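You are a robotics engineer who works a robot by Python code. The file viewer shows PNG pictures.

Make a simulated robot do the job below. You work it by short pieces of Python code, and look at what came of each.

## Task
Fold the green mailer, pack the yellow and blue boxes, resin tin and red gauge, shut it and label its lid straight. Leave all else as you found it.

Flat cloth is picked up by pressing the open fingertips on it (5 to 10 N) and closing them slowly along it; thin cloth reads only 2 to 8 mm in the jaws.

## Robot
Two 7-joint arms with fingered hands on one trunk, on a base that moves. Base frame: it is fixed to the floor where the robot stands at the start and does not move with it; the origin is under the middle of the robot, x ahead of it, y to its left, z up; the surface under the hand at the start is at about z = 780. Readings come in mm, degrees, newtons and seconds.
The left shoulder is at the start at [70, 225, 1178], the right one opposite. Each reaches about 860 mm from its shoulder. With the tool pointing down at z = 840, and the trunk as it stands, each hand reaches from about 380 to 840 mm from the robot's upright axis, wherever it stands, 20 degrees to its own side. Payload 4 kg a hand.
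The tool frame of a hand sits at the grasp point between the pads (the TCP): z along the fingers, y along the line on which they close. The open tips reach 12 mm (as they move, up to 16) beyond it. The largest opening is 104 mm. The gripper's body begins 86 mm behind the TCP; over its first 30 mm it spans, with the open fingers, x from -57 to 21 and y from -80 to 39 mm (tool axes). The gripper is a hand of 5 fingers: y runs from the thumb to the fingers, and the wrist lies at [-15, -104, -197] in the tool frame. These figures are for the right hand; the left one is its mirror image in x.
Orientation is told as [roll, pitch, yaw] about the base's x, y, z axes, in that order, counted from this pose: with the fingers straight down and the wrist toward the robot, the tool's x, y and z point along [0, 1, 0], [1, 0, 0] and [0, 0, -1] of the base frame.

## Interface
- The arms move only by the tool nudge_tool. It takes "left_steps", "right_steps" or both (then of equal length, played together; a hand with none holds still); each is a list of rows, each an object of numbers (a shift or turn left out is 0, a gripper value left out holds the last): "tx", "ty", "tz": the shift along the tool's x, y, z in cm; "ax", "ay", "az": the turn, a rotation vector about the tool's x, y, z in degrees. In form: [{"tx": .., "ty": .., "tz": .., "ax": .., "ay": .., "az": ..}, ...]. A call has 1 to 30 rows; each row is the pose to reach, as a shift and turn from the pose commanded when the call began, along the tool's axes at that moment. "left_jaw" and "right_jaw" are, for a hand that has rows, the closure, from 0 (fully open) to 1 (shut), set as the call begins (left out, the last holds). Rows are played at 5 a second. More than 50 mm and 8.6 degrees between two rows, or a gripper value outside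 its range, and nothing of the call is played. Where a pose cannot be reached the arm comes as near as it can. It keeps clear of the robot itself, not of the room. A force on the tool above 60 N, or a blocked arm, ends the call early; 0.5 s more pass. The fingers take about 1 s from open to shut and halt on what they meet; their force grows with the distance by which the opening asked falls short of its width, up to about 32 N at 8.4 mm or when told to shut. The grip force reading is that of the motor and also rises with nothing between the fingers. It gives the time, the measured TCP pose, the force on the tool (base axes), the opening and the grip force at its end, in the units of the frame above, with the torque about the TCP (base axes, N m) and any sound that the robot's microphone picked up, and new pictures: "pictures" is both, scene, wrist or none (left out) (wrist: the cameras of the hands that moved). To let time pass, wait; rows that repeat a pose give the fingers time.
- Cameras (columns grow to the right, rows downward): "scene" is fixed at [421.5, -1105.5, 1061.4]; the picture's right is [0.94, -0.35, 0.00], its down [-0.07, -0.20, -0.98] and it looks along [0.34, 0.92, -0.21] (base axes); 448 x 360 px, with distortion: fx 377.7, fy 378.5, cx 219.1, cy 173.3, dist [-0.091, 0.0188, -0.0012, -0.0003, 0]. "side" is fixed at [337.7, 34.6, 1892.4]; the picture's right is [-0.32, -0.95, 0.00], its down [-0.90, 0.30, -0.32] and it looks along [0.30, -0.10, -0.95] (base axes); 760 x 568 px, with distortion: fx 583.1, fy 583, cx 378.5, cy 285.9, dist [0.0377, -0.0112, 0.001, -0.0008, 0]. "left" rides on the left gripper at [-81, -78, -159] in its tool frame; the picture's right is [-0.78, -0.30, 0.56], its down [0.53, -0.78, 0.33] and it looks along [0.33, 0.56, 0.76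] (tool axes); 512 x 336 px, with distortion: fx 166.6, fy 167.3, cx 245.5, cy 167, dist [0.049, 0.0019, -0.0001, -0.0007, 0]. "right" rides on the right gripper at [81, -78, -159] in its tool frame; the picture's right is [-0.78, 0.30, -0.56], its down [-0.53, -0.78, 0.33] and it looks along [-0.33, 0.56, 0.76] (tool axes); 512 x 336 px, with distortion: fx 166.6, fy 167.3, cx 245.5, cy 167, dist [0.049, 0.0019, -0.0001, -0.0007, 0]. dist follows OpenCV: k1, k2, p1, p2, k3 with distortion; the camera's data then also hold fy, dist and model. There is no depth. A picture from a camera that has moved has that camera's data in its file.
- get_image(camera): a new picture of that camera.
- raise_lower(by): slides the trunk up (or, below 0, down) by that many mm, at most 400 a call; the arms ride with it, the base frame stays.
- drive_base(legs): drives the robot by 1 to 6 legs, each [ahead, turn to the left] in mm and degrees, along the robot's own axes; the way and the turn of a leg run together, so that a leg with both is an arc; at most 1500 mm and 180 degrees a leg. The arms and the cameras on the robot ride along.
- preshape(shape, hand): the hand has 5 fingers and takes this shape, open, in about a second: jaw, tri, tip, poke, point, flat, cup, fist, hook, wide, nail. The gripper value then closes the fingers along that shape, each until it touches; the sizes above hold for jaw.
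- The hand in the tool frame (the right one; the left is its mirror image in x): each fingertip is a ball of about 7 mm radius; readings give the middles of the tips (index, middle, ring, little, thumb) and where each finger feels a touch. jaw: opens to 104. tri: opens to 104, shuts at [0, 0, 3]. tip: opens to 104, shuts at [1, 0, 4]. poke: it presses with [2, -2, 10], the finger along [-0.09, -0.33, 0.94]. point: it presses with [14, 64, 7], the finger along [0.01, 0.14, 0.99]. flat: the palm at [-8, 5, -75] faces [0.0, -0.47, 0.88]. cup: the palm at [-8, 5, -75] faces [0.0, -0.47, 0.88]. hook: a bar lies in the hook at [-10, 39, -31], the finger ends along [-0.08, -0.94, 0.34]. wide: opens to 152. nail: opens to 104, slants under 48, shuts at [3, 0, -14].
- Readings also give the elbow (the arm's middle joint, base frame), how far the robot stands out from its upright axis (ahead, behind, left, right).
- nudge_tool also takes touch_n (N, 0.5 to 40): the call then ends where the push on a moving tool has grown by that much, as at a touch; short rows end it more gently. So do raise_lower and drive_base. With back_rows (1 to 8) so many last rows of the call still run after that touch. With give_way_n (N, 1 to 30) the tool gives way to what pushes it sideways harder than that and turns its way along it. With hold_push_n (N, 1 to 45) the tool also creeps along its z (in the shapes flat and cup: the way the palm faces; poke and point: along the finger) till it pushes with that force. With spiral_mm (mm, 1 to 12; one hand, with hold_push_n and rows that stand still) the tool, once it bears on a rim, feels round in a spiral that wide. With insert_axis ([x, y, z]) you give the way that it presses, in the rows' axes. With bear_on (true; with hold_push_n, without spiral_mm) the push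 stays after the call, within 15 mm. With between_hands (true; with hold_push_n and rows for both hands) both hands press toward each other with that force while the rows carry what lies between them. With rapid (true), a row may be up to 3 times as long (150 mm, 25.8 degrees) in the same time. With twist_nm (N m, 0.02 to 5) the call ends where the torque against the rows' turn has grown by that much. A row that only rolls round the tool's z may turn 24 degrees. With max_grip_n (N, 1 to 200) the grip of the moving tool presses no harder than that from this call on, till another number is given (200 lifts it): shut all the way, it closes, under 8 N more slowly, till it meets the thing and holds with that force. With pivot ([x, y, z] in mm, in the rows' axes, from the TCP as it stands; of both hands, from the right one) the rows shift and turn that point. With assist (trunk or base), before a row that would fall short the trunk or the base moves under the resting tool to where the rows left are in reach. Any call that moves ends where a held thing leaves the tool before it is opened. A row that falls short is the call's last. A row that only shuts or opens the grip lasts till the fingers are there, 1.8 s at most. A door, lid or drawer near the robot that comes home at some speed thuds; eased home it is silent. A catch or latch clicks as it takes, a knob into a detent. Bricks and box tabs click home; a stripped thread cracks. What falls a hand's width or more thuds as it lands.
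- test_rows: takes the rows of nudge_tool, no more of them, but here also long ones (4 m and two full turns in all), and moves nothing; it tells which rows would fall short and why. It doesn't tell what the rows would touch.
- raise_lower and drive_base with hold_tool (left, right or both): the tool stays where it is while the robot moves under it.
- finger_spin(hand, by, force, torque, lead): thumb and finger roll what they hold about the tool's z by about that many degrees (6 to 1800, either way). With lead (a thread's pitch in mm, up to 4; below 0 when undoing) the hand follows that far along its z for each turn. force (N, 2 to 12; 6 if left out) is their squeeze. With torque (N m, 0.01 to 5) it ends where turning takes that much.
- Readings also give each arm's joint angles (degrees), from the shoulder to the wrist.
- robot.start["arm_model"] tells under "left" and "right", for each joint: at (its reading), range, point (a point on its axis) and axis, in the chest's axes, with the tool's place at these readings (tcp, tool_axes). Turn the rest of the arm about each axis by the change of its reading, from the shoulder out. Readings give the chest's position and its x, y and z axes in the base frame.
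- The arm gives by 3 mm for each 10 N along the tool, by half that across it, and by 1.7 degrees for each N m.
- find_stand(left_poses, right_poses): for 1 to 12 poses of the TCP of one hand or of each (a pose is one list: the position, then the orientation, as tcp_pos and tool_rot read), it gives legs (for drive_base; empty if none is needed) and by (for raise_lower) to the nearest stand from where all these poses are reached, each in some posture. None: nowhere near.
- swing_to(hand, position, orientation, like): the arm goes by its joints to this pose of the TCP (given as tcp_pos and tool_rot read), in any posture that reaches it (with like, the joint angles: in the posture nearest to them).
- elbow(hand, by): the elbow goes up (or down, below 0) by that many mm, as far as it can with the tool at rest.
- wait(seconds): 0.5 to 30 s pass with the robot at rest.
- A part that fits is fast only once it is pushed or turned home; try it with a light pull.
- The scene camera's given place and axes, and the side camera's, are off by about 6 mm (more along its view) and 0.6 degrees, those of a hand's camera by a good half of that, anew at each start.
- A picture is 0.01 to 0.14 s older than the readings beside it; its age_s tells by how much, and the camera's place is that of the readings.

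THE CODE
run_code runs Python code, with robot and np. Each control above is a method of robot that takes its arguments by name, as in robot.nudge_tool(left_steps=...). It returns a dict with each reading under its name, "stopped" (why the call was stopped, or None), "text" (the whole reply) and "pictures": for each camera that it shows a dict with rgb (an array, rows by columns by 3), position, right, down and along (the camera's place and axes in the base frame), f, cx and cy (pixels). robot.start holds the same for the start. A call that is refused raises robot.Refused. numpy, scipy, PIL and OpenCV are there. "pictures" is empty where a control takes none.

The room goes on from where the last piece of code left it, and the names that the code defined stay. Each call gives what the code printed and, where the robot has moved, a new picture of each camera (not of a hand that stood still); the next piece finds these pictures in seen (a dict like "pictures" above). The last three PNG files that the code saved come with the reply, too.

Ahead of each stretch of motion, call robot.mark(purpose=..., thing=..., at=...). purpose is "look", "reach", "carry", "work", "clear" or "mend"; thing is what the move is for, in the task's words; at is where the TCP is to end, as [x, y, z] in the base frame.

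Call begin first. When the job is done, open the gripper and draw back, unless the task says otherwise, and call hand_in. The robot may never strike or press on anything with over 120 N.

Request:
begin()

```text
The code runs in /workdir/runs/start0.
t: 0.0
left_tcp_pos: [492.0, 157.0, 953.8]
left_tool_rot: [0.0, -0.1, 0.1]
left_force: [-0.5, 0.5, 0.4]
left_wrist_torque: [-0.02, 0.03, 0.0]
left_grip_width: 103.4
left_grasp_force: 0.0
left_shape: jaw
left_fingertips: [[-5.7, 57.8, 3.4], [10.5, 58.7, 2.9], [28.5, 59.4, 0.2], [42.5, 57.1, -18.7], [0.5, -59.8, 1.4]]
left_joint angles: [27.3, 7.9, -16.0, 126.8, 5.3, -115.2, 19.4]
left_elbow: [239.1, 264.8, 897.1]
right_tcp_pos: [479.5, -288.4, 945.7]
right_tool_rot: [0.0, 0.0, 0.1]
right_force: [-0.3, -0.7, -0.5]
right_wrist_torque: [-0.02, 0.02, -0.01]
right_grip_width: 103.8
right_grasp_force: 0.1
right_shape: jaw
right_fingertips: [[6.7, 57.6, 3.1], [-11.0, 59.2, 3.3], [-28.5, 59.2, -0.6], [-43.4, 57.2, -18.9], [0.3, -58.8, 1.7]]
right_joint angles: [19.5, 37.3, -4.2, 128.1, 34.5, -101.5, 25.4]
right_elbow: [177.9, -423.5, 938.8]
trunk travel left (down, up): [-673.0, 267.0]
robot x, y, heading: [1.9, -3.4, -0.2]
stands out: [568.0, 270.0, 326.0, 501.0]
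chest position: [1.0, -1.5, 1178.3]
chest axes: [[1.0, 0.0, -0.0001], [0.0, 1.0, 0.0001], [0.0001, -0.0001, 1.0]]
at 0 s; pictures: scene, right, left, side
```

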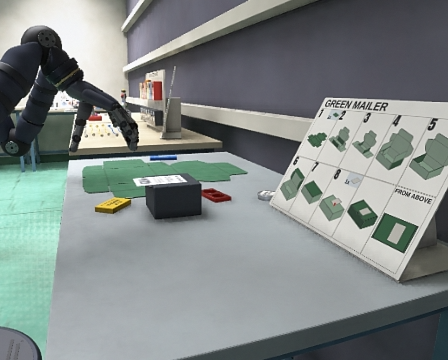

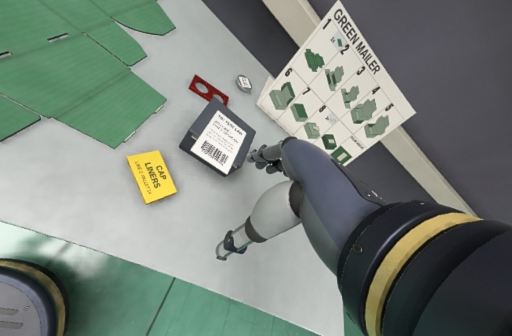

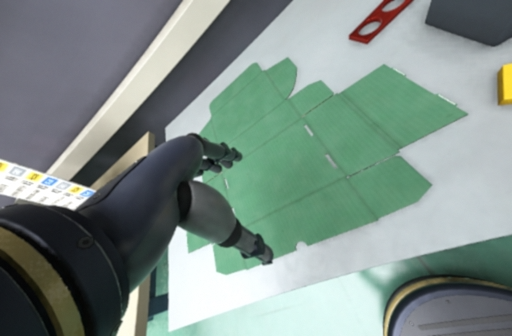

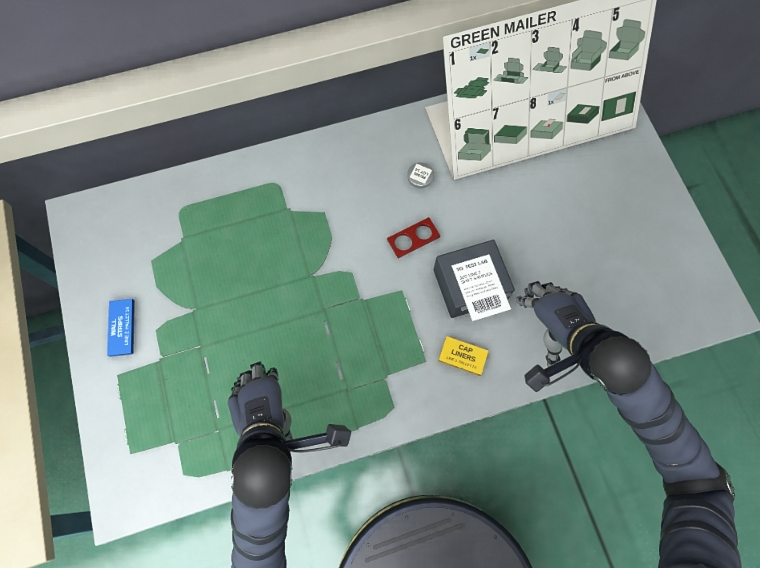

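```python
import numpy as np, cv2, json
from PIL import Image
print(robot.start.keys())
P=robot.start['pictures']
for k,v in P.items():
    print(k,{a:(b if a!='rgb' else b.shape) for a,b in v.items()})
print(robot.start['arm_model'])
def crop(img,box,s,name):
    x0,y0,x1,y1=box
    c=cv2.resize(np.ascontiguousarray(img[y0:y1,x0:x1]),None,fx=s,fy=s,interpolation=cv2.INTER_CUBIC)
    Image.fromarray(c).save(name)
crop(P['side']['rgb'],(430,0,670,190),5,'card_side.png')
crop(P['scene']['rgb'],(260,85,448,290),5,'card_scene.png')
crop(P['side']['rgb'],(90,165,450,490),3,'blank.png')
```

```text
dict_keys(['stopped', 'text', 't', 'left_tcp_pos', 'left_tool_rot', 'left_force', 'left_wrist_torque', 'left_grip_width', 'left_grasp_force', 'left_shape', 'left_fingertips', 'left_joint angles', 'left_elbow', 'right_tcp_pos', 'right_tool_rot', 'right_force', 'right_wrist_torque', 'right_grip_width', 'right_grasp_force', 'right_shape', 'right_fingertips', 'right_joint angles', 'right_elbow', 'trunk travel left (down, up)', 'robot x, y, heading', 'stands out', 'chest position', 'chest axes', 'pictures', 'arm_model'])
scene {'position': array([  421.5, -1105.5,  1061.4]), 'right': array([ 0.9375, -0.3479,  0.    ]), 'down': array([-0.0737, -0.1986, -0.9773]), 'along': array([ 0.34  ,  0.9163, -0.2118]), 'f': 377.7, 'cx': 219.1, 'cy': 173.3, 'fy': 378.5, 'dist': array([-0.091 ,  0.0188, -0.0012, -0.0003,  0.    ]), 'model': 'radial', 'age_s': 0.101, 'rgb': (360, 448, 3)}
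right {'position': array([ 401.3, -206.2, 1104.4]), 'right': array([ 0.2947, -0.7766,  0.5568]), 'down': array([-0.7773, -0.5337, -0.333 ]), 'along': array([ 0.5557, -0.3346, -0.761 ]), 'f': 166.6, 'cx': 245.5, 'cy': 167.0, 'fy': 167.3, 'dist': array([ 0.049 ,  0.0019, -0.0001, -0.0007,  0.    ]), 'model': 'radial', 'age_s': 0.03, 'rgb': (336, 512, 3)}
left {'position': array([ 414.3,   75. , 1112.2]), 'right': array([-0.2964, -0.7759, -0.557 ]), 'down': array([-0.7762,  0.5354, -0.3329]), 'along': array([ 0.5565,  0.3337, -0.7608]), 'f': 166.6, 'cx': 245.5, 'cy': 167.0, 'fy': 167.3, 'dist': array([ 0.049 ,  0.0019, -0.0001, -0.0007,  0.    ]), 'model': 'radial', 'age_s': 0.037, 'rgb': (336, 512, 3)}
side {'position': array([ 337.7,   34.6, 1892.4]), 'right': array([-0.3172, -0.9483,  0.    ]), 'down': array([-0.8995,  0.3009, -0.3168]), 'along': array([ 0.3004, -0.1005, -0.9485]), 'f': 583.1, 'cx': 378.5, 'cy': 285.9, 'fy': 583.0, 'dist': array([ 0.0377, -0.0112,  0.001 , -0.0008,  0.    ]), 'model': 'radial', 'age_s': 0.091, 'rgb': (568, 760, 3)}
{'left': {'at': [27.27, 7.92, -16.01, 126.81, 5.32, -115.15, 19.44], 'range': [[-66.0, 170.0], [-23.0, 147.0], [-147.0, 147.0], [2.0, 144.0], [-164.0, 164.0], [-115.0, 115.0], [-172.0, 172.0]], 'point': [[69.8, 155.1, 0.1], [69.8, 225.1, 0.1], [114.8, 238.7, -87.1], [237.1, 265.1, -282.3], [297.0, 234.1, -206.9], [386.8, 170.6, -27.0], [419.9, 170.6, -71.0]], 'axis': [[0.0, -1.0, 0.0001], [0.8888, 0.0, 0.4584], [-0.454, -0.1378, 0.8803], [-0.1844, -0.9521, -0.2441], [-0.4259, 0.3012, -0.8532], [-0.2658, -0.943, -0.2003], [-0.6019, 0.0, 0.7986]], 'slides': [False, False, False, False, False, False, False], 'tcp': [491.3, 155.6, -224.3], 'tool_axes': [[0.0, 1.0, 0.0], [1.0, 0.0, 0.0001], [0.0001, 0.0, -1.0]]}, 'right': {'at': [19.51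, 37.3, -4.2, 128.12, 34.45, -101.49, 25.38], 'range': [[-66.0, 170.0], [-23.0, 147.0], [-147.0, 147.0], [2.0, 144.0], [-164.0, 164.0], [-115.0, 115.0], [-172.0, 172.0]], 'point': [[69.8, -154.9, 0.1], [69.8, -224.9, 0.1], [96.1, -284.9, -74.1], [176.6, -423.8, -241.5], [250.8, -390.9, -181.0], [374.6, -302.4, -35.2], [407.7, -302.4, -79.1]], 'axis': [[0.0, -1.0, 0.0001], [-0.9426, 0.0, -0.334], [0.2657, -0.6061, -0.7497], [-0.1329, -0.7933, 0.5942], [0.5872, 0.42, 0.692], [0.3421, -0.9035, 0.258], [0.6019, -0.0001, -0.7986]], 'slides': [False, False, False, False, False, False, False], 'tcp': [479.1, -287.4, -232.4], 'tool_axes': [[0.0001, 1.0, -0.0001], [1.0, -0.0001, 0.0001], [0.0001, -0.0001, -1.0]]}}
at 0 s; pictures: card_side.png, card_scene.png, blank.png
```

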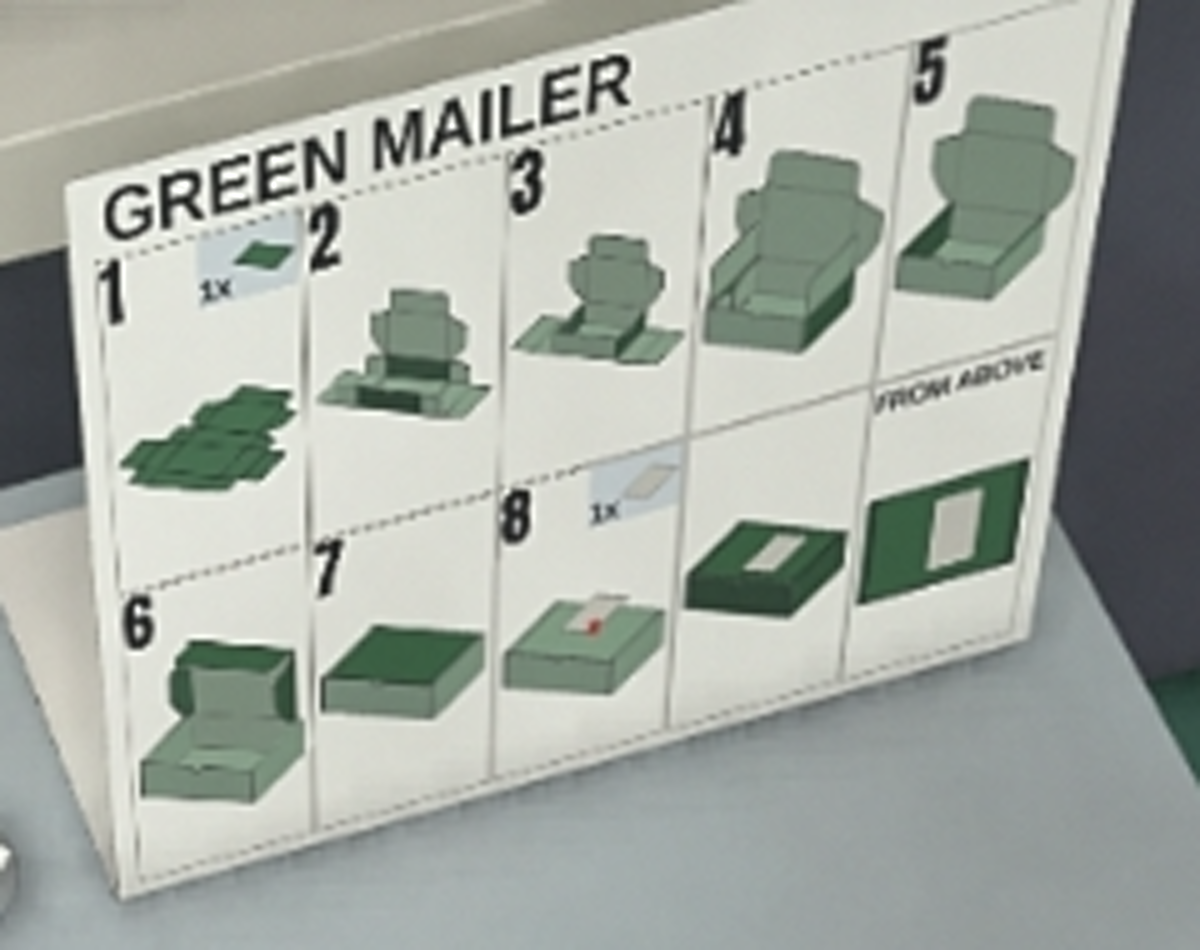

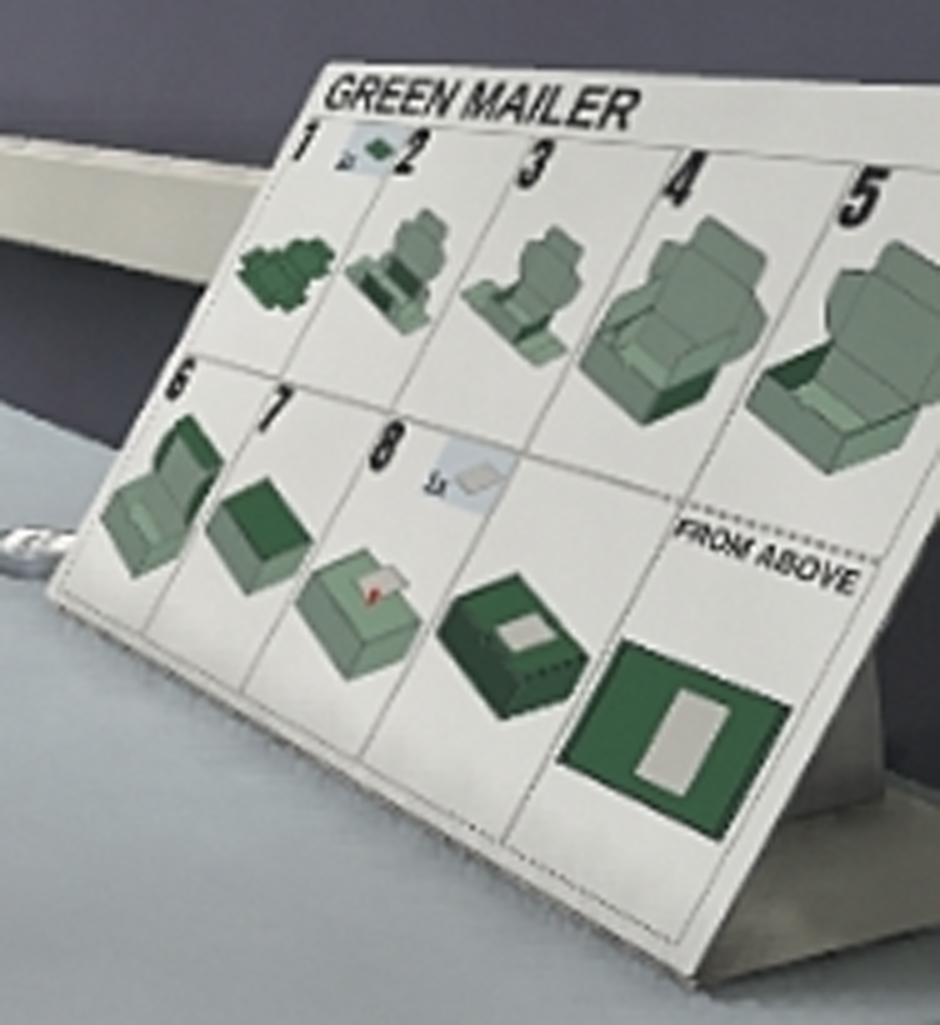

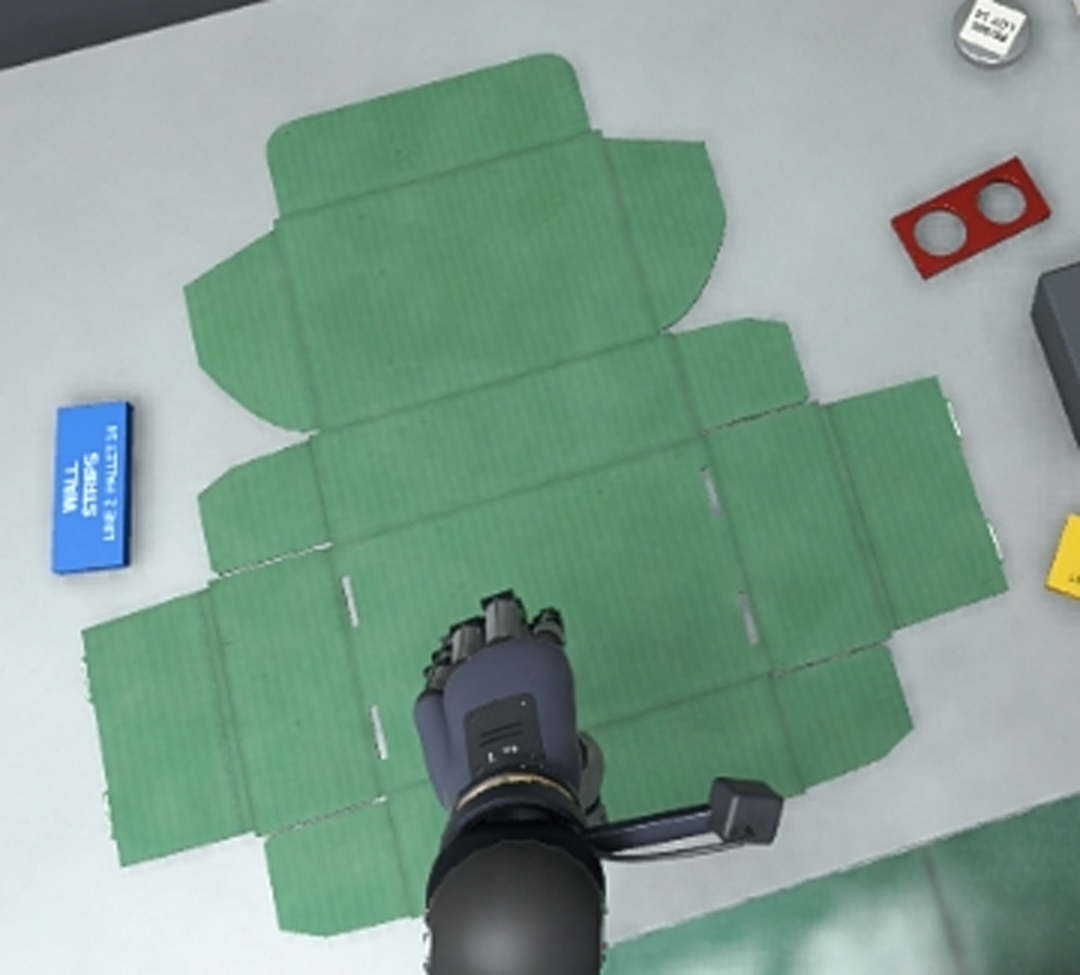

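```python
def proj(cam,pts):
    pts=np.atleast_2d(np.asarray(pts,float))
    d=pts-cam['position']
    x=d@cam['right']; y=d@cam['down']; z=d@cam['along']
    x=x/z;y=y/z
    k1,k2,p1,p2,k3=cam['dist']
    r2=x*x+y*y
    f=1+k1*r2+k2*r2*r2+k3*r2**3
    xd=x*f+2*p1*x*y+p2*(r2+2*x*x); yd=y*f+p1*(r2+2*y*y)+2*p2*x*y
    u=cam['f']*xd+cam['cx']; v=cam['fy']*yd+cam['cy']
    u=np.where(z>0,u,-1e4)
    return np.stack([u,v],1)
def ray(cam,uv):
    K=np.array([[cam['f'],0,cam['cx']],[0,cam['fy'],cam['cy']],[0,0,1]])
    p=cv2.undistortPointsIter(np.array([[uv]],float),K,np.array(cam['dist'],float),None,None,(3,100,1e-9))[0,0]
    d=p[0]*cam['right']+p[1]*cam['down']+cam['along']
    return d/np.linalg.norm(d)
def onz(cam,uv,z):
    d=ray(cam,uv); t=(z-cam['position'][2])/d[2]
    return cam['position']+t*d
def tri(obs):
    A=np.zeros((3,3));b=np.zeros(3)
    for cam,uv in obs:
        d=ray(cam,uv);M=np.eye(3)-np.outer(d,d);A+=M;b+=M@cam['position']
    p=np.linalg.solve(A,b)
    return p,[float(np.linalg.norm(proj(c,p)[0]-uv)) for c,uv in obs]
def ortho(cam,z,xr,yr,s=2,name=None,grid=50,img=None):
    # image: up = +x, left = +y
    H=int((xr[1]-xr[0])*s);W=int((yr[1]-yr[0])*s)
    X=xr[1]-(np.arange(H))/s; Y=yr[1]-(np.arange(W))/s
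    XX,YY=np.meshgrid(X,Y,indexing='ij')
    uv=proj(cam,np.stack([XX.ravel(),YY.ravel(),np.full(XX.size,z)],1)).astype(np.float32)
    im=cv2.remap(cam['rgb'] if img is None else img,uv[:,0].reshape(H,W),uv[:,1].reshape(H,W),cv2.INTER_CUBIC)
    if grid:
        for x in range(int(np.ceil(xr[0]/grid)*grid),int(xr[1])+1,grid):
            r=int(round((xr[1]-x)*s))
            cv2.putText(im,str(x),(0,r+4),0,0.4,(255,0,0),1)
            for y in range(int(np.ceil(yr[0]/grid)*grid),int(yr[1])+1,grid):
                c=int(round((yr[1]-y)*s))
                cv2.drawMarker(im,(c,r),(255,0,0),cv2.MARKER_CROSS,7,1)
        for y in range(int(np.ceil(yr[0]/grid)*grid),int(yr[1])+1,grid):
            c=int(round((yr[1]-y)*s)); cv2.putText(im,str(y),(c-12,12),0,0.4,(255,0,0),1)
    if name: Image.fromarray(im).save(name)
    return im
# average several frames to cut the grain
def avg(camera,n=6):
    ims=[robot.get_image(camera=camera) for _ in range(n)]
    return ims
r=robot.get_image(camera='side'); print(r.keys())
ortho(P['side'],780,(330,950),(-400,600),1.5,'o_side.png')
ortho(P['left'],780,(330,950),(-400,600),1.5,'o_left.png')
ortho(P['right'],780,(330,950),(-400,600),1.5,'o_right.png')
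```

```text
dict_keys(['stopped', 'text', 'taken', 'pictures'])
at 0 s; pictures: o_side.png, o_left.png, o_right.png
```

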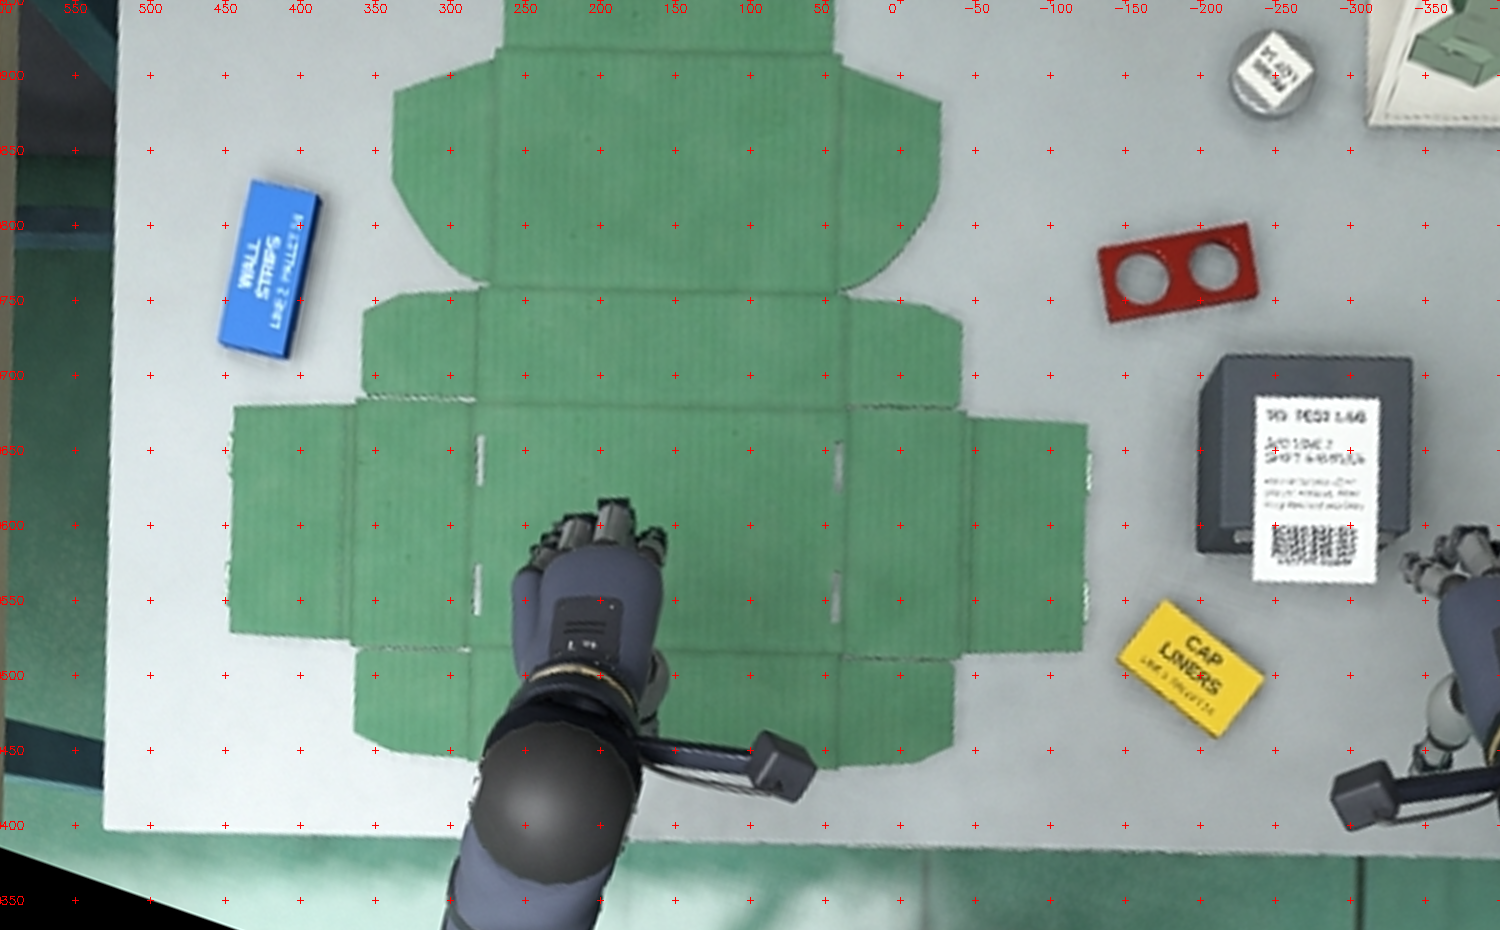

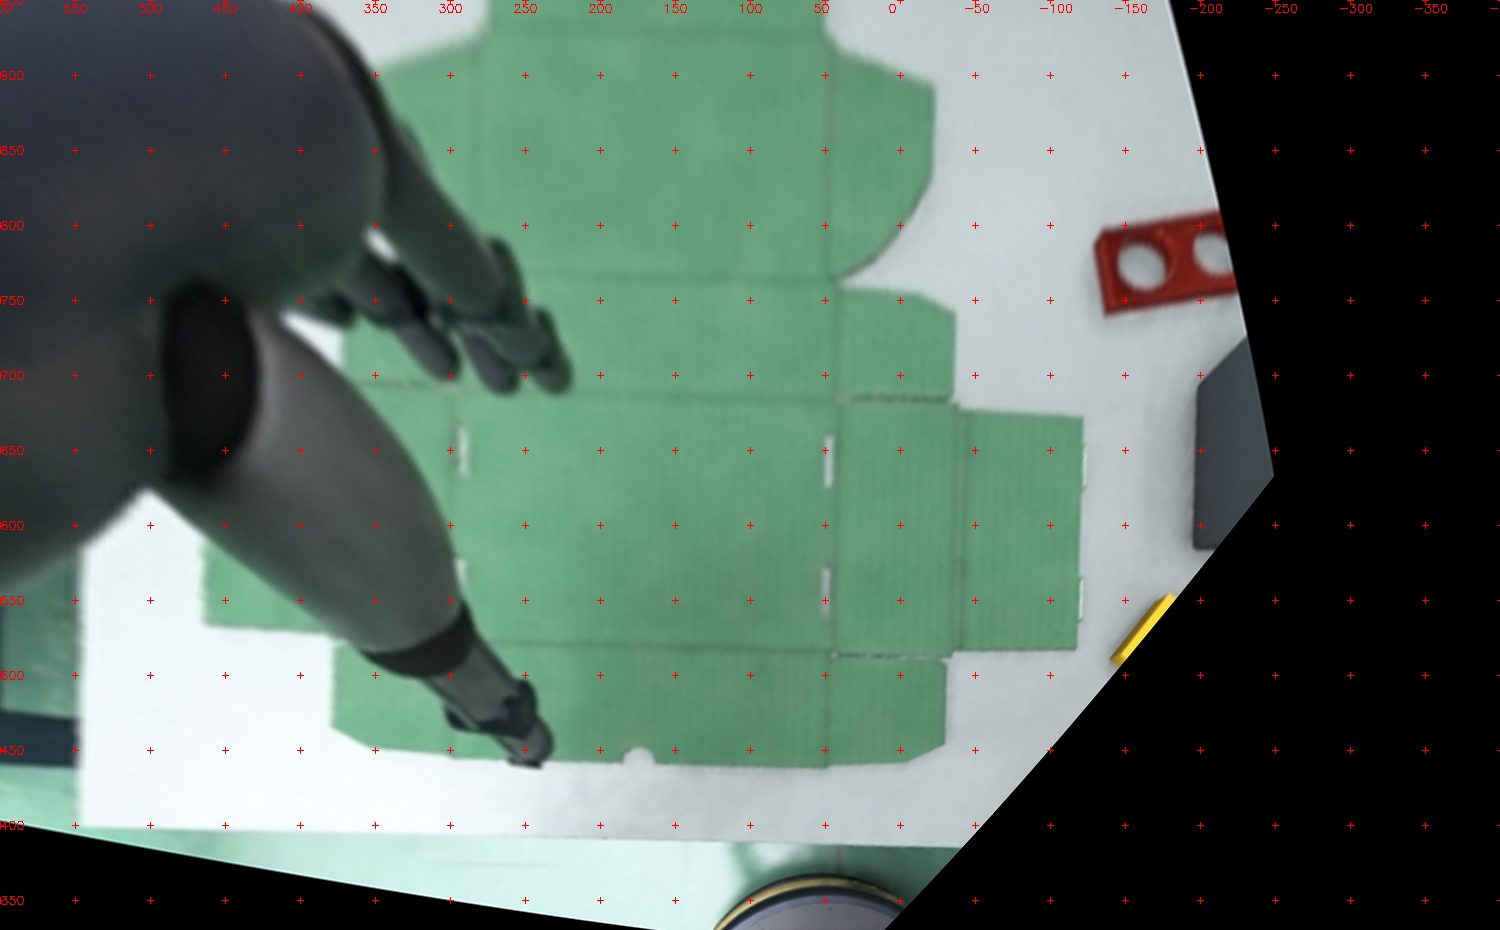

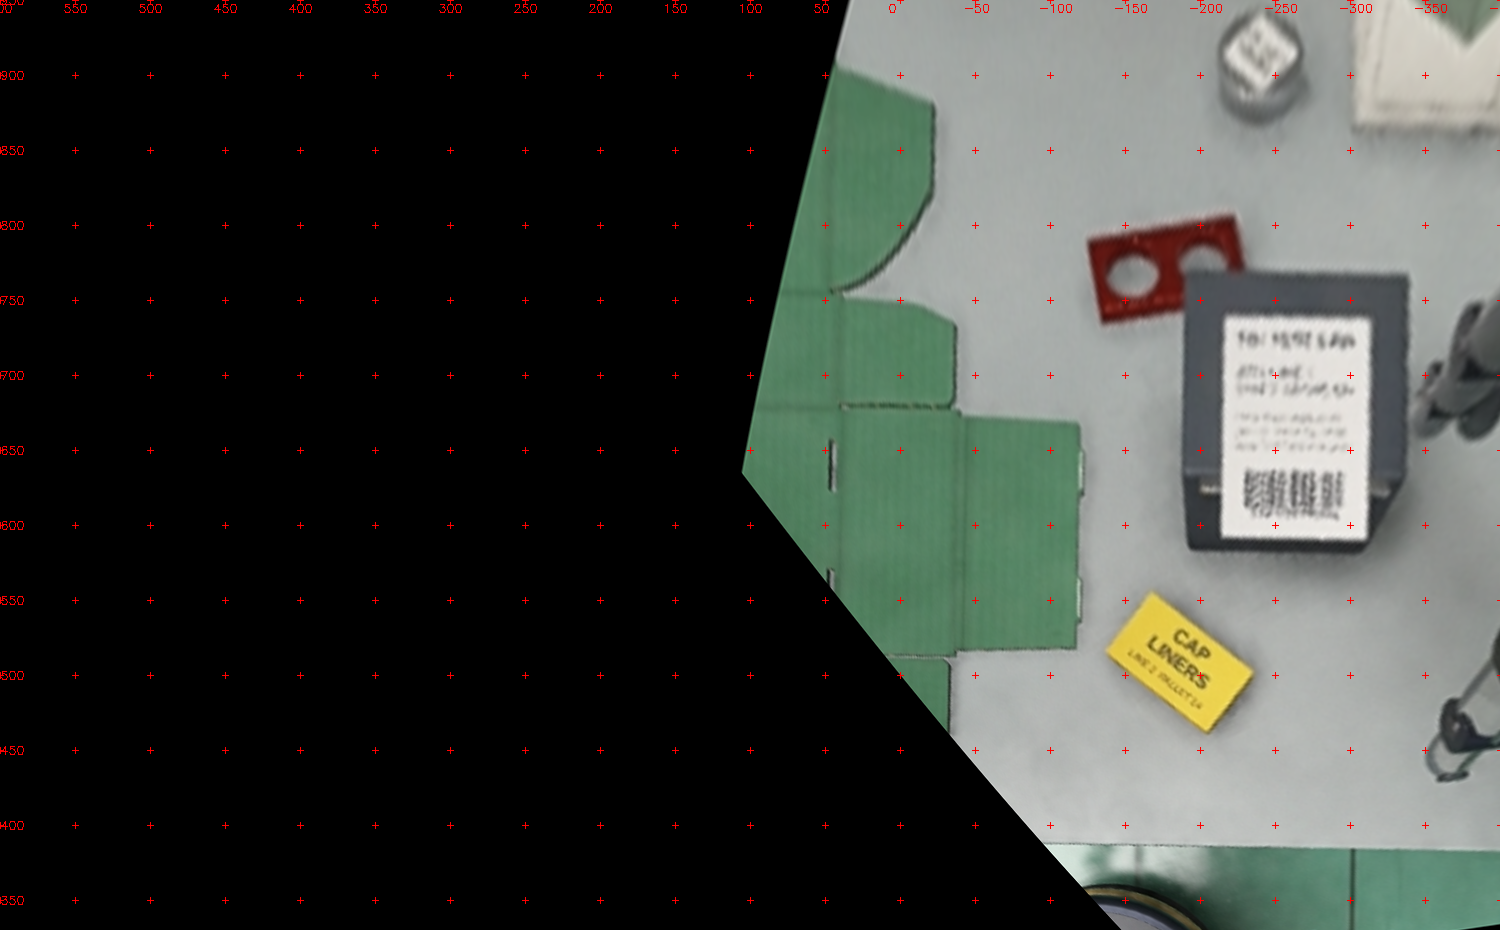

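```python
def shot(camera,n=8):
    ims=[robot.get_image(camera=camera)['pictures'][camera] for _ in range(n)]
    c=dict(ims[-1]); c['rgb']=np.clip(np.mean([i['rgb'].astype(float) for i in ims],0),0,255).round().astype(np.uint8)
    c['noise']=float(np.std(ims[0]['rgb'].astype(float)-ims[-1]['rgb'].astype(float)))
    return c
S0={k:shot(k) for k in ['side','scene','left','right']}
print({k:v['noise'] for k,v in S0.items()})
crop(S0['scene']['rgb'],(70,140,290,230),7,'a.png')
crop(S0['left']['rgb'],(170,30,490,290),4,'b.png')
crop(S0['right']['rgb'],(0,0,280,220),5,'c.png')
```

```text
{'side': 1.0822388134867833, 'scene': 1.0835544537111268, 'left': 2.359837021719564, 'right': 4.749351934443178}
at 0 s; pictures: a.png, b.png, c.png
```

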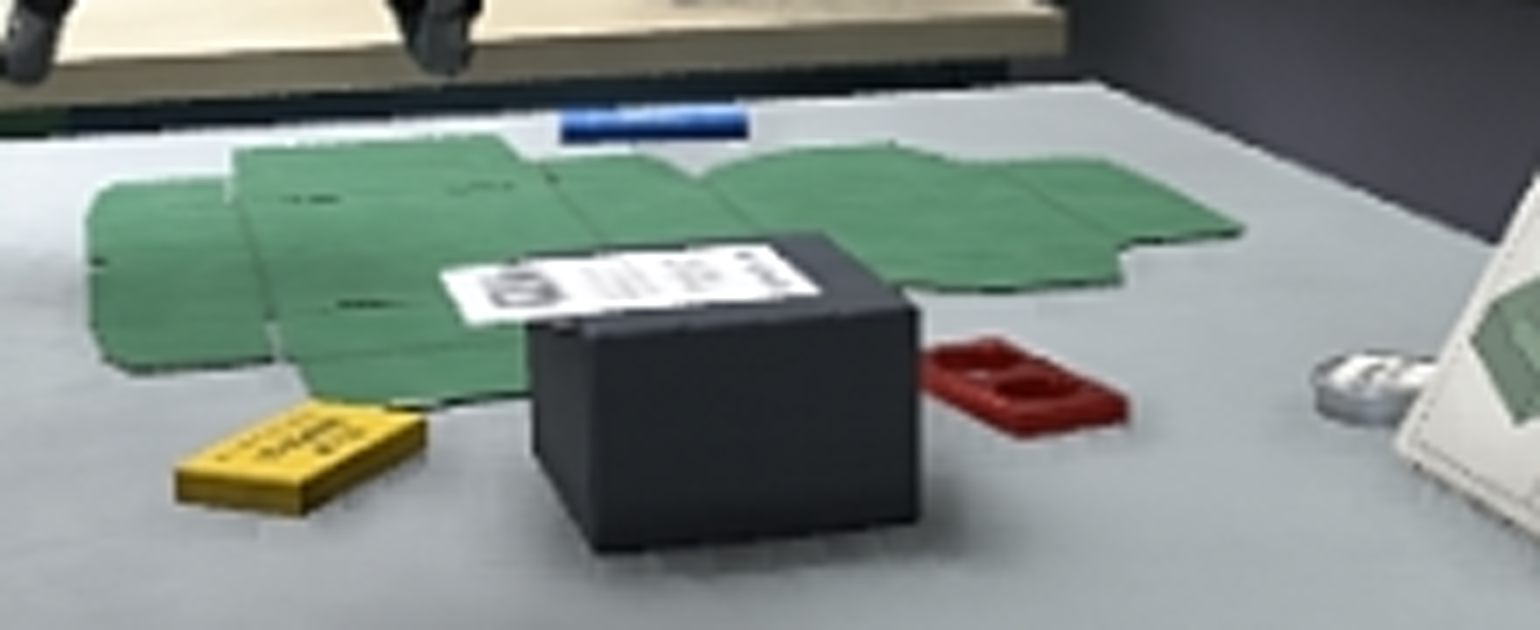

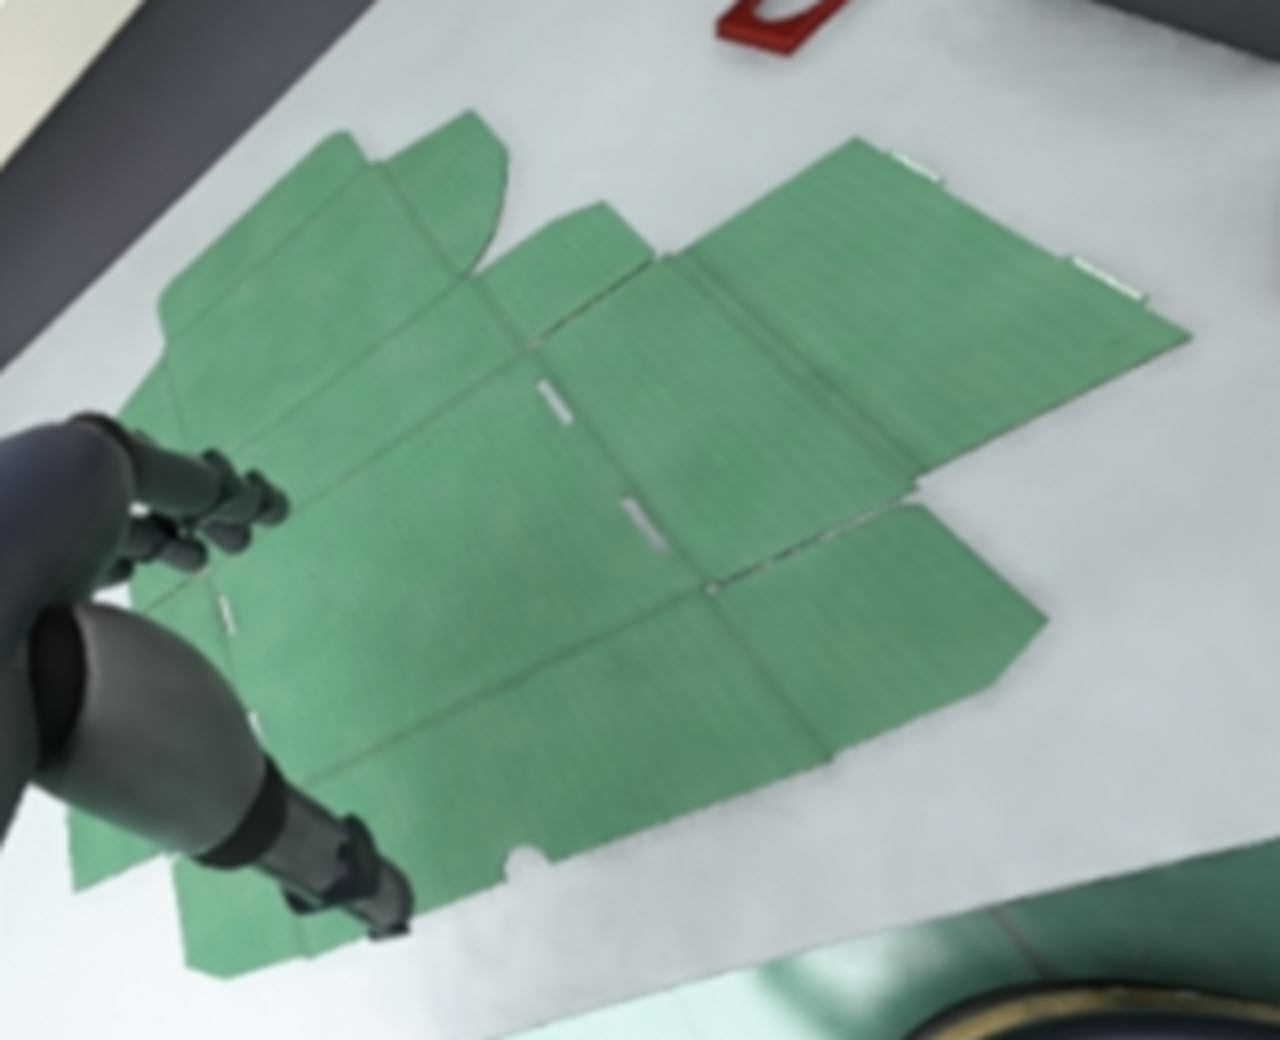

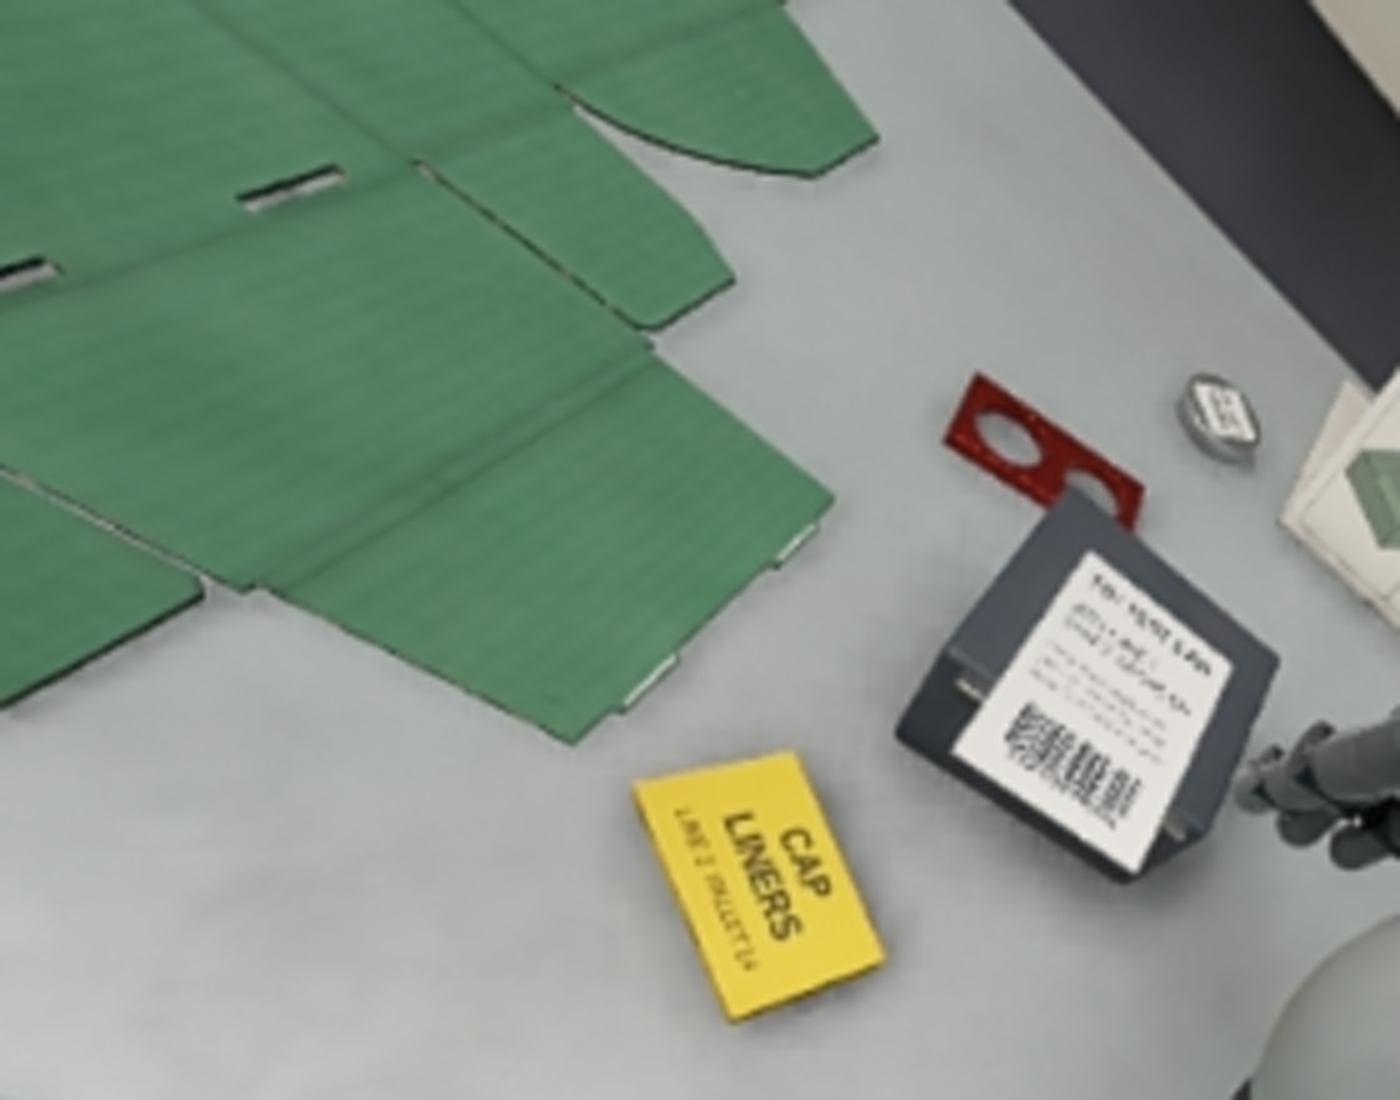

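```python
ortho(S0['side'],782,(420,780),(-260,120),3.2,'a.png',grid=20)
ortho(S0['left'],782,(420,780),(-260,120),3.2,'b.png',grid=20)
ortho(S0['right'],782,(420,780),(-260,120),3.2,'c.png',grid=20)
```

```text
at 0 s; pictures: a.png, b.png, c.png
```

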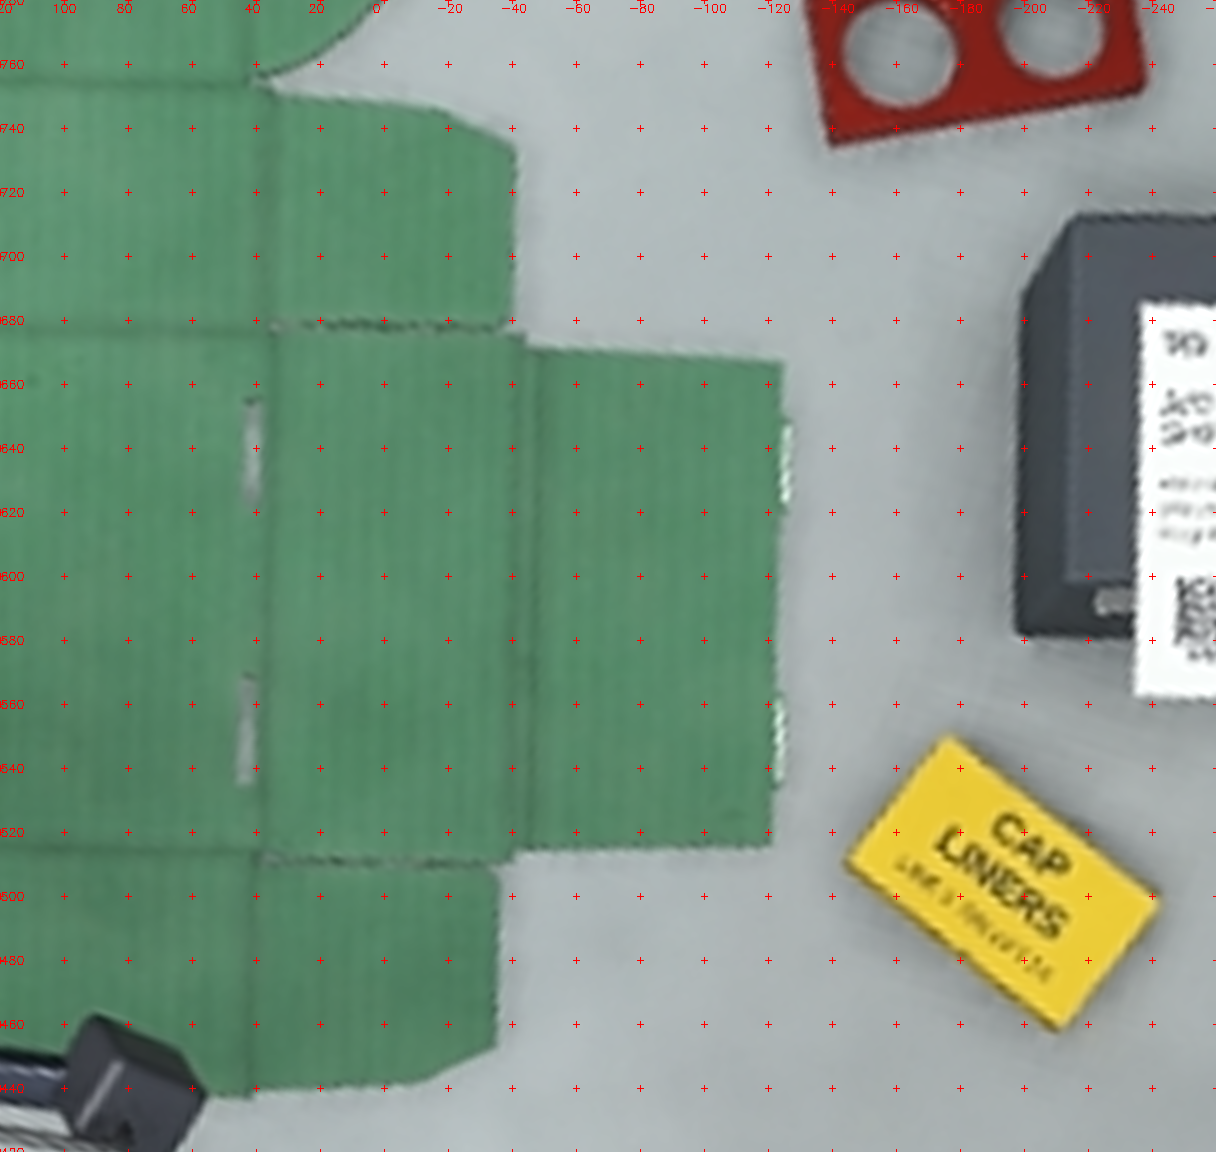

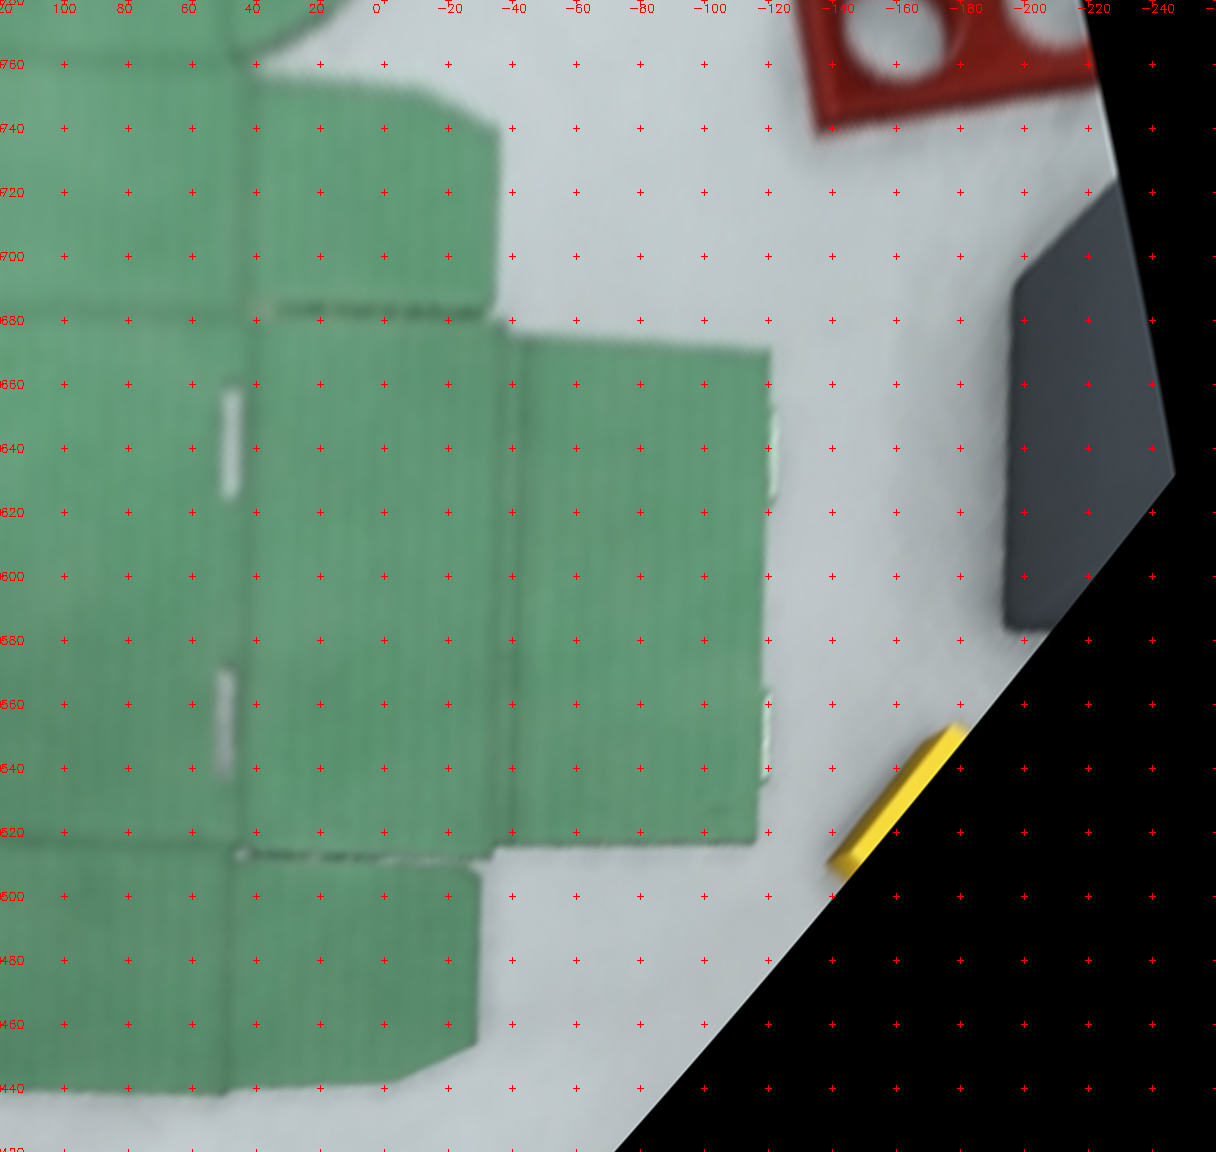

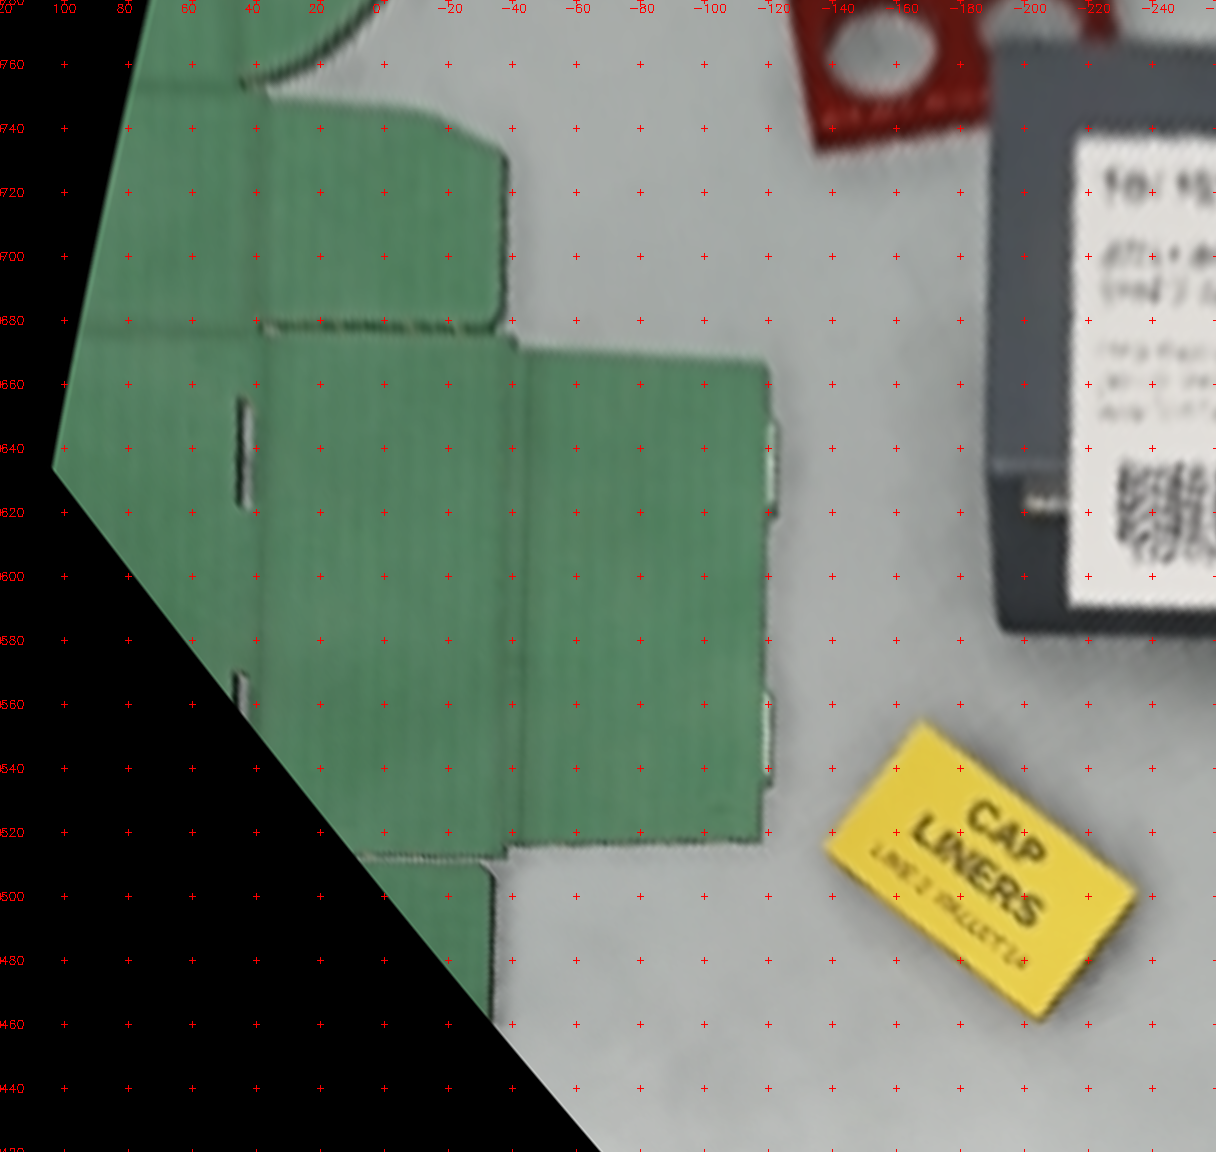

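```python
ortho(S0['side'],782,(660,1020),(-280,380),2.2,'a.png',grid=20)
ortho(S0['left'],782,(660,1020),(-280,380),2.2,'b.png',grid=20)
ortho(S0['side'],782,(380,860),(160,560),2.6,'c.png',grid=20)
```

```text
at 0 s; pictures: a.png, b.png, c.png
```

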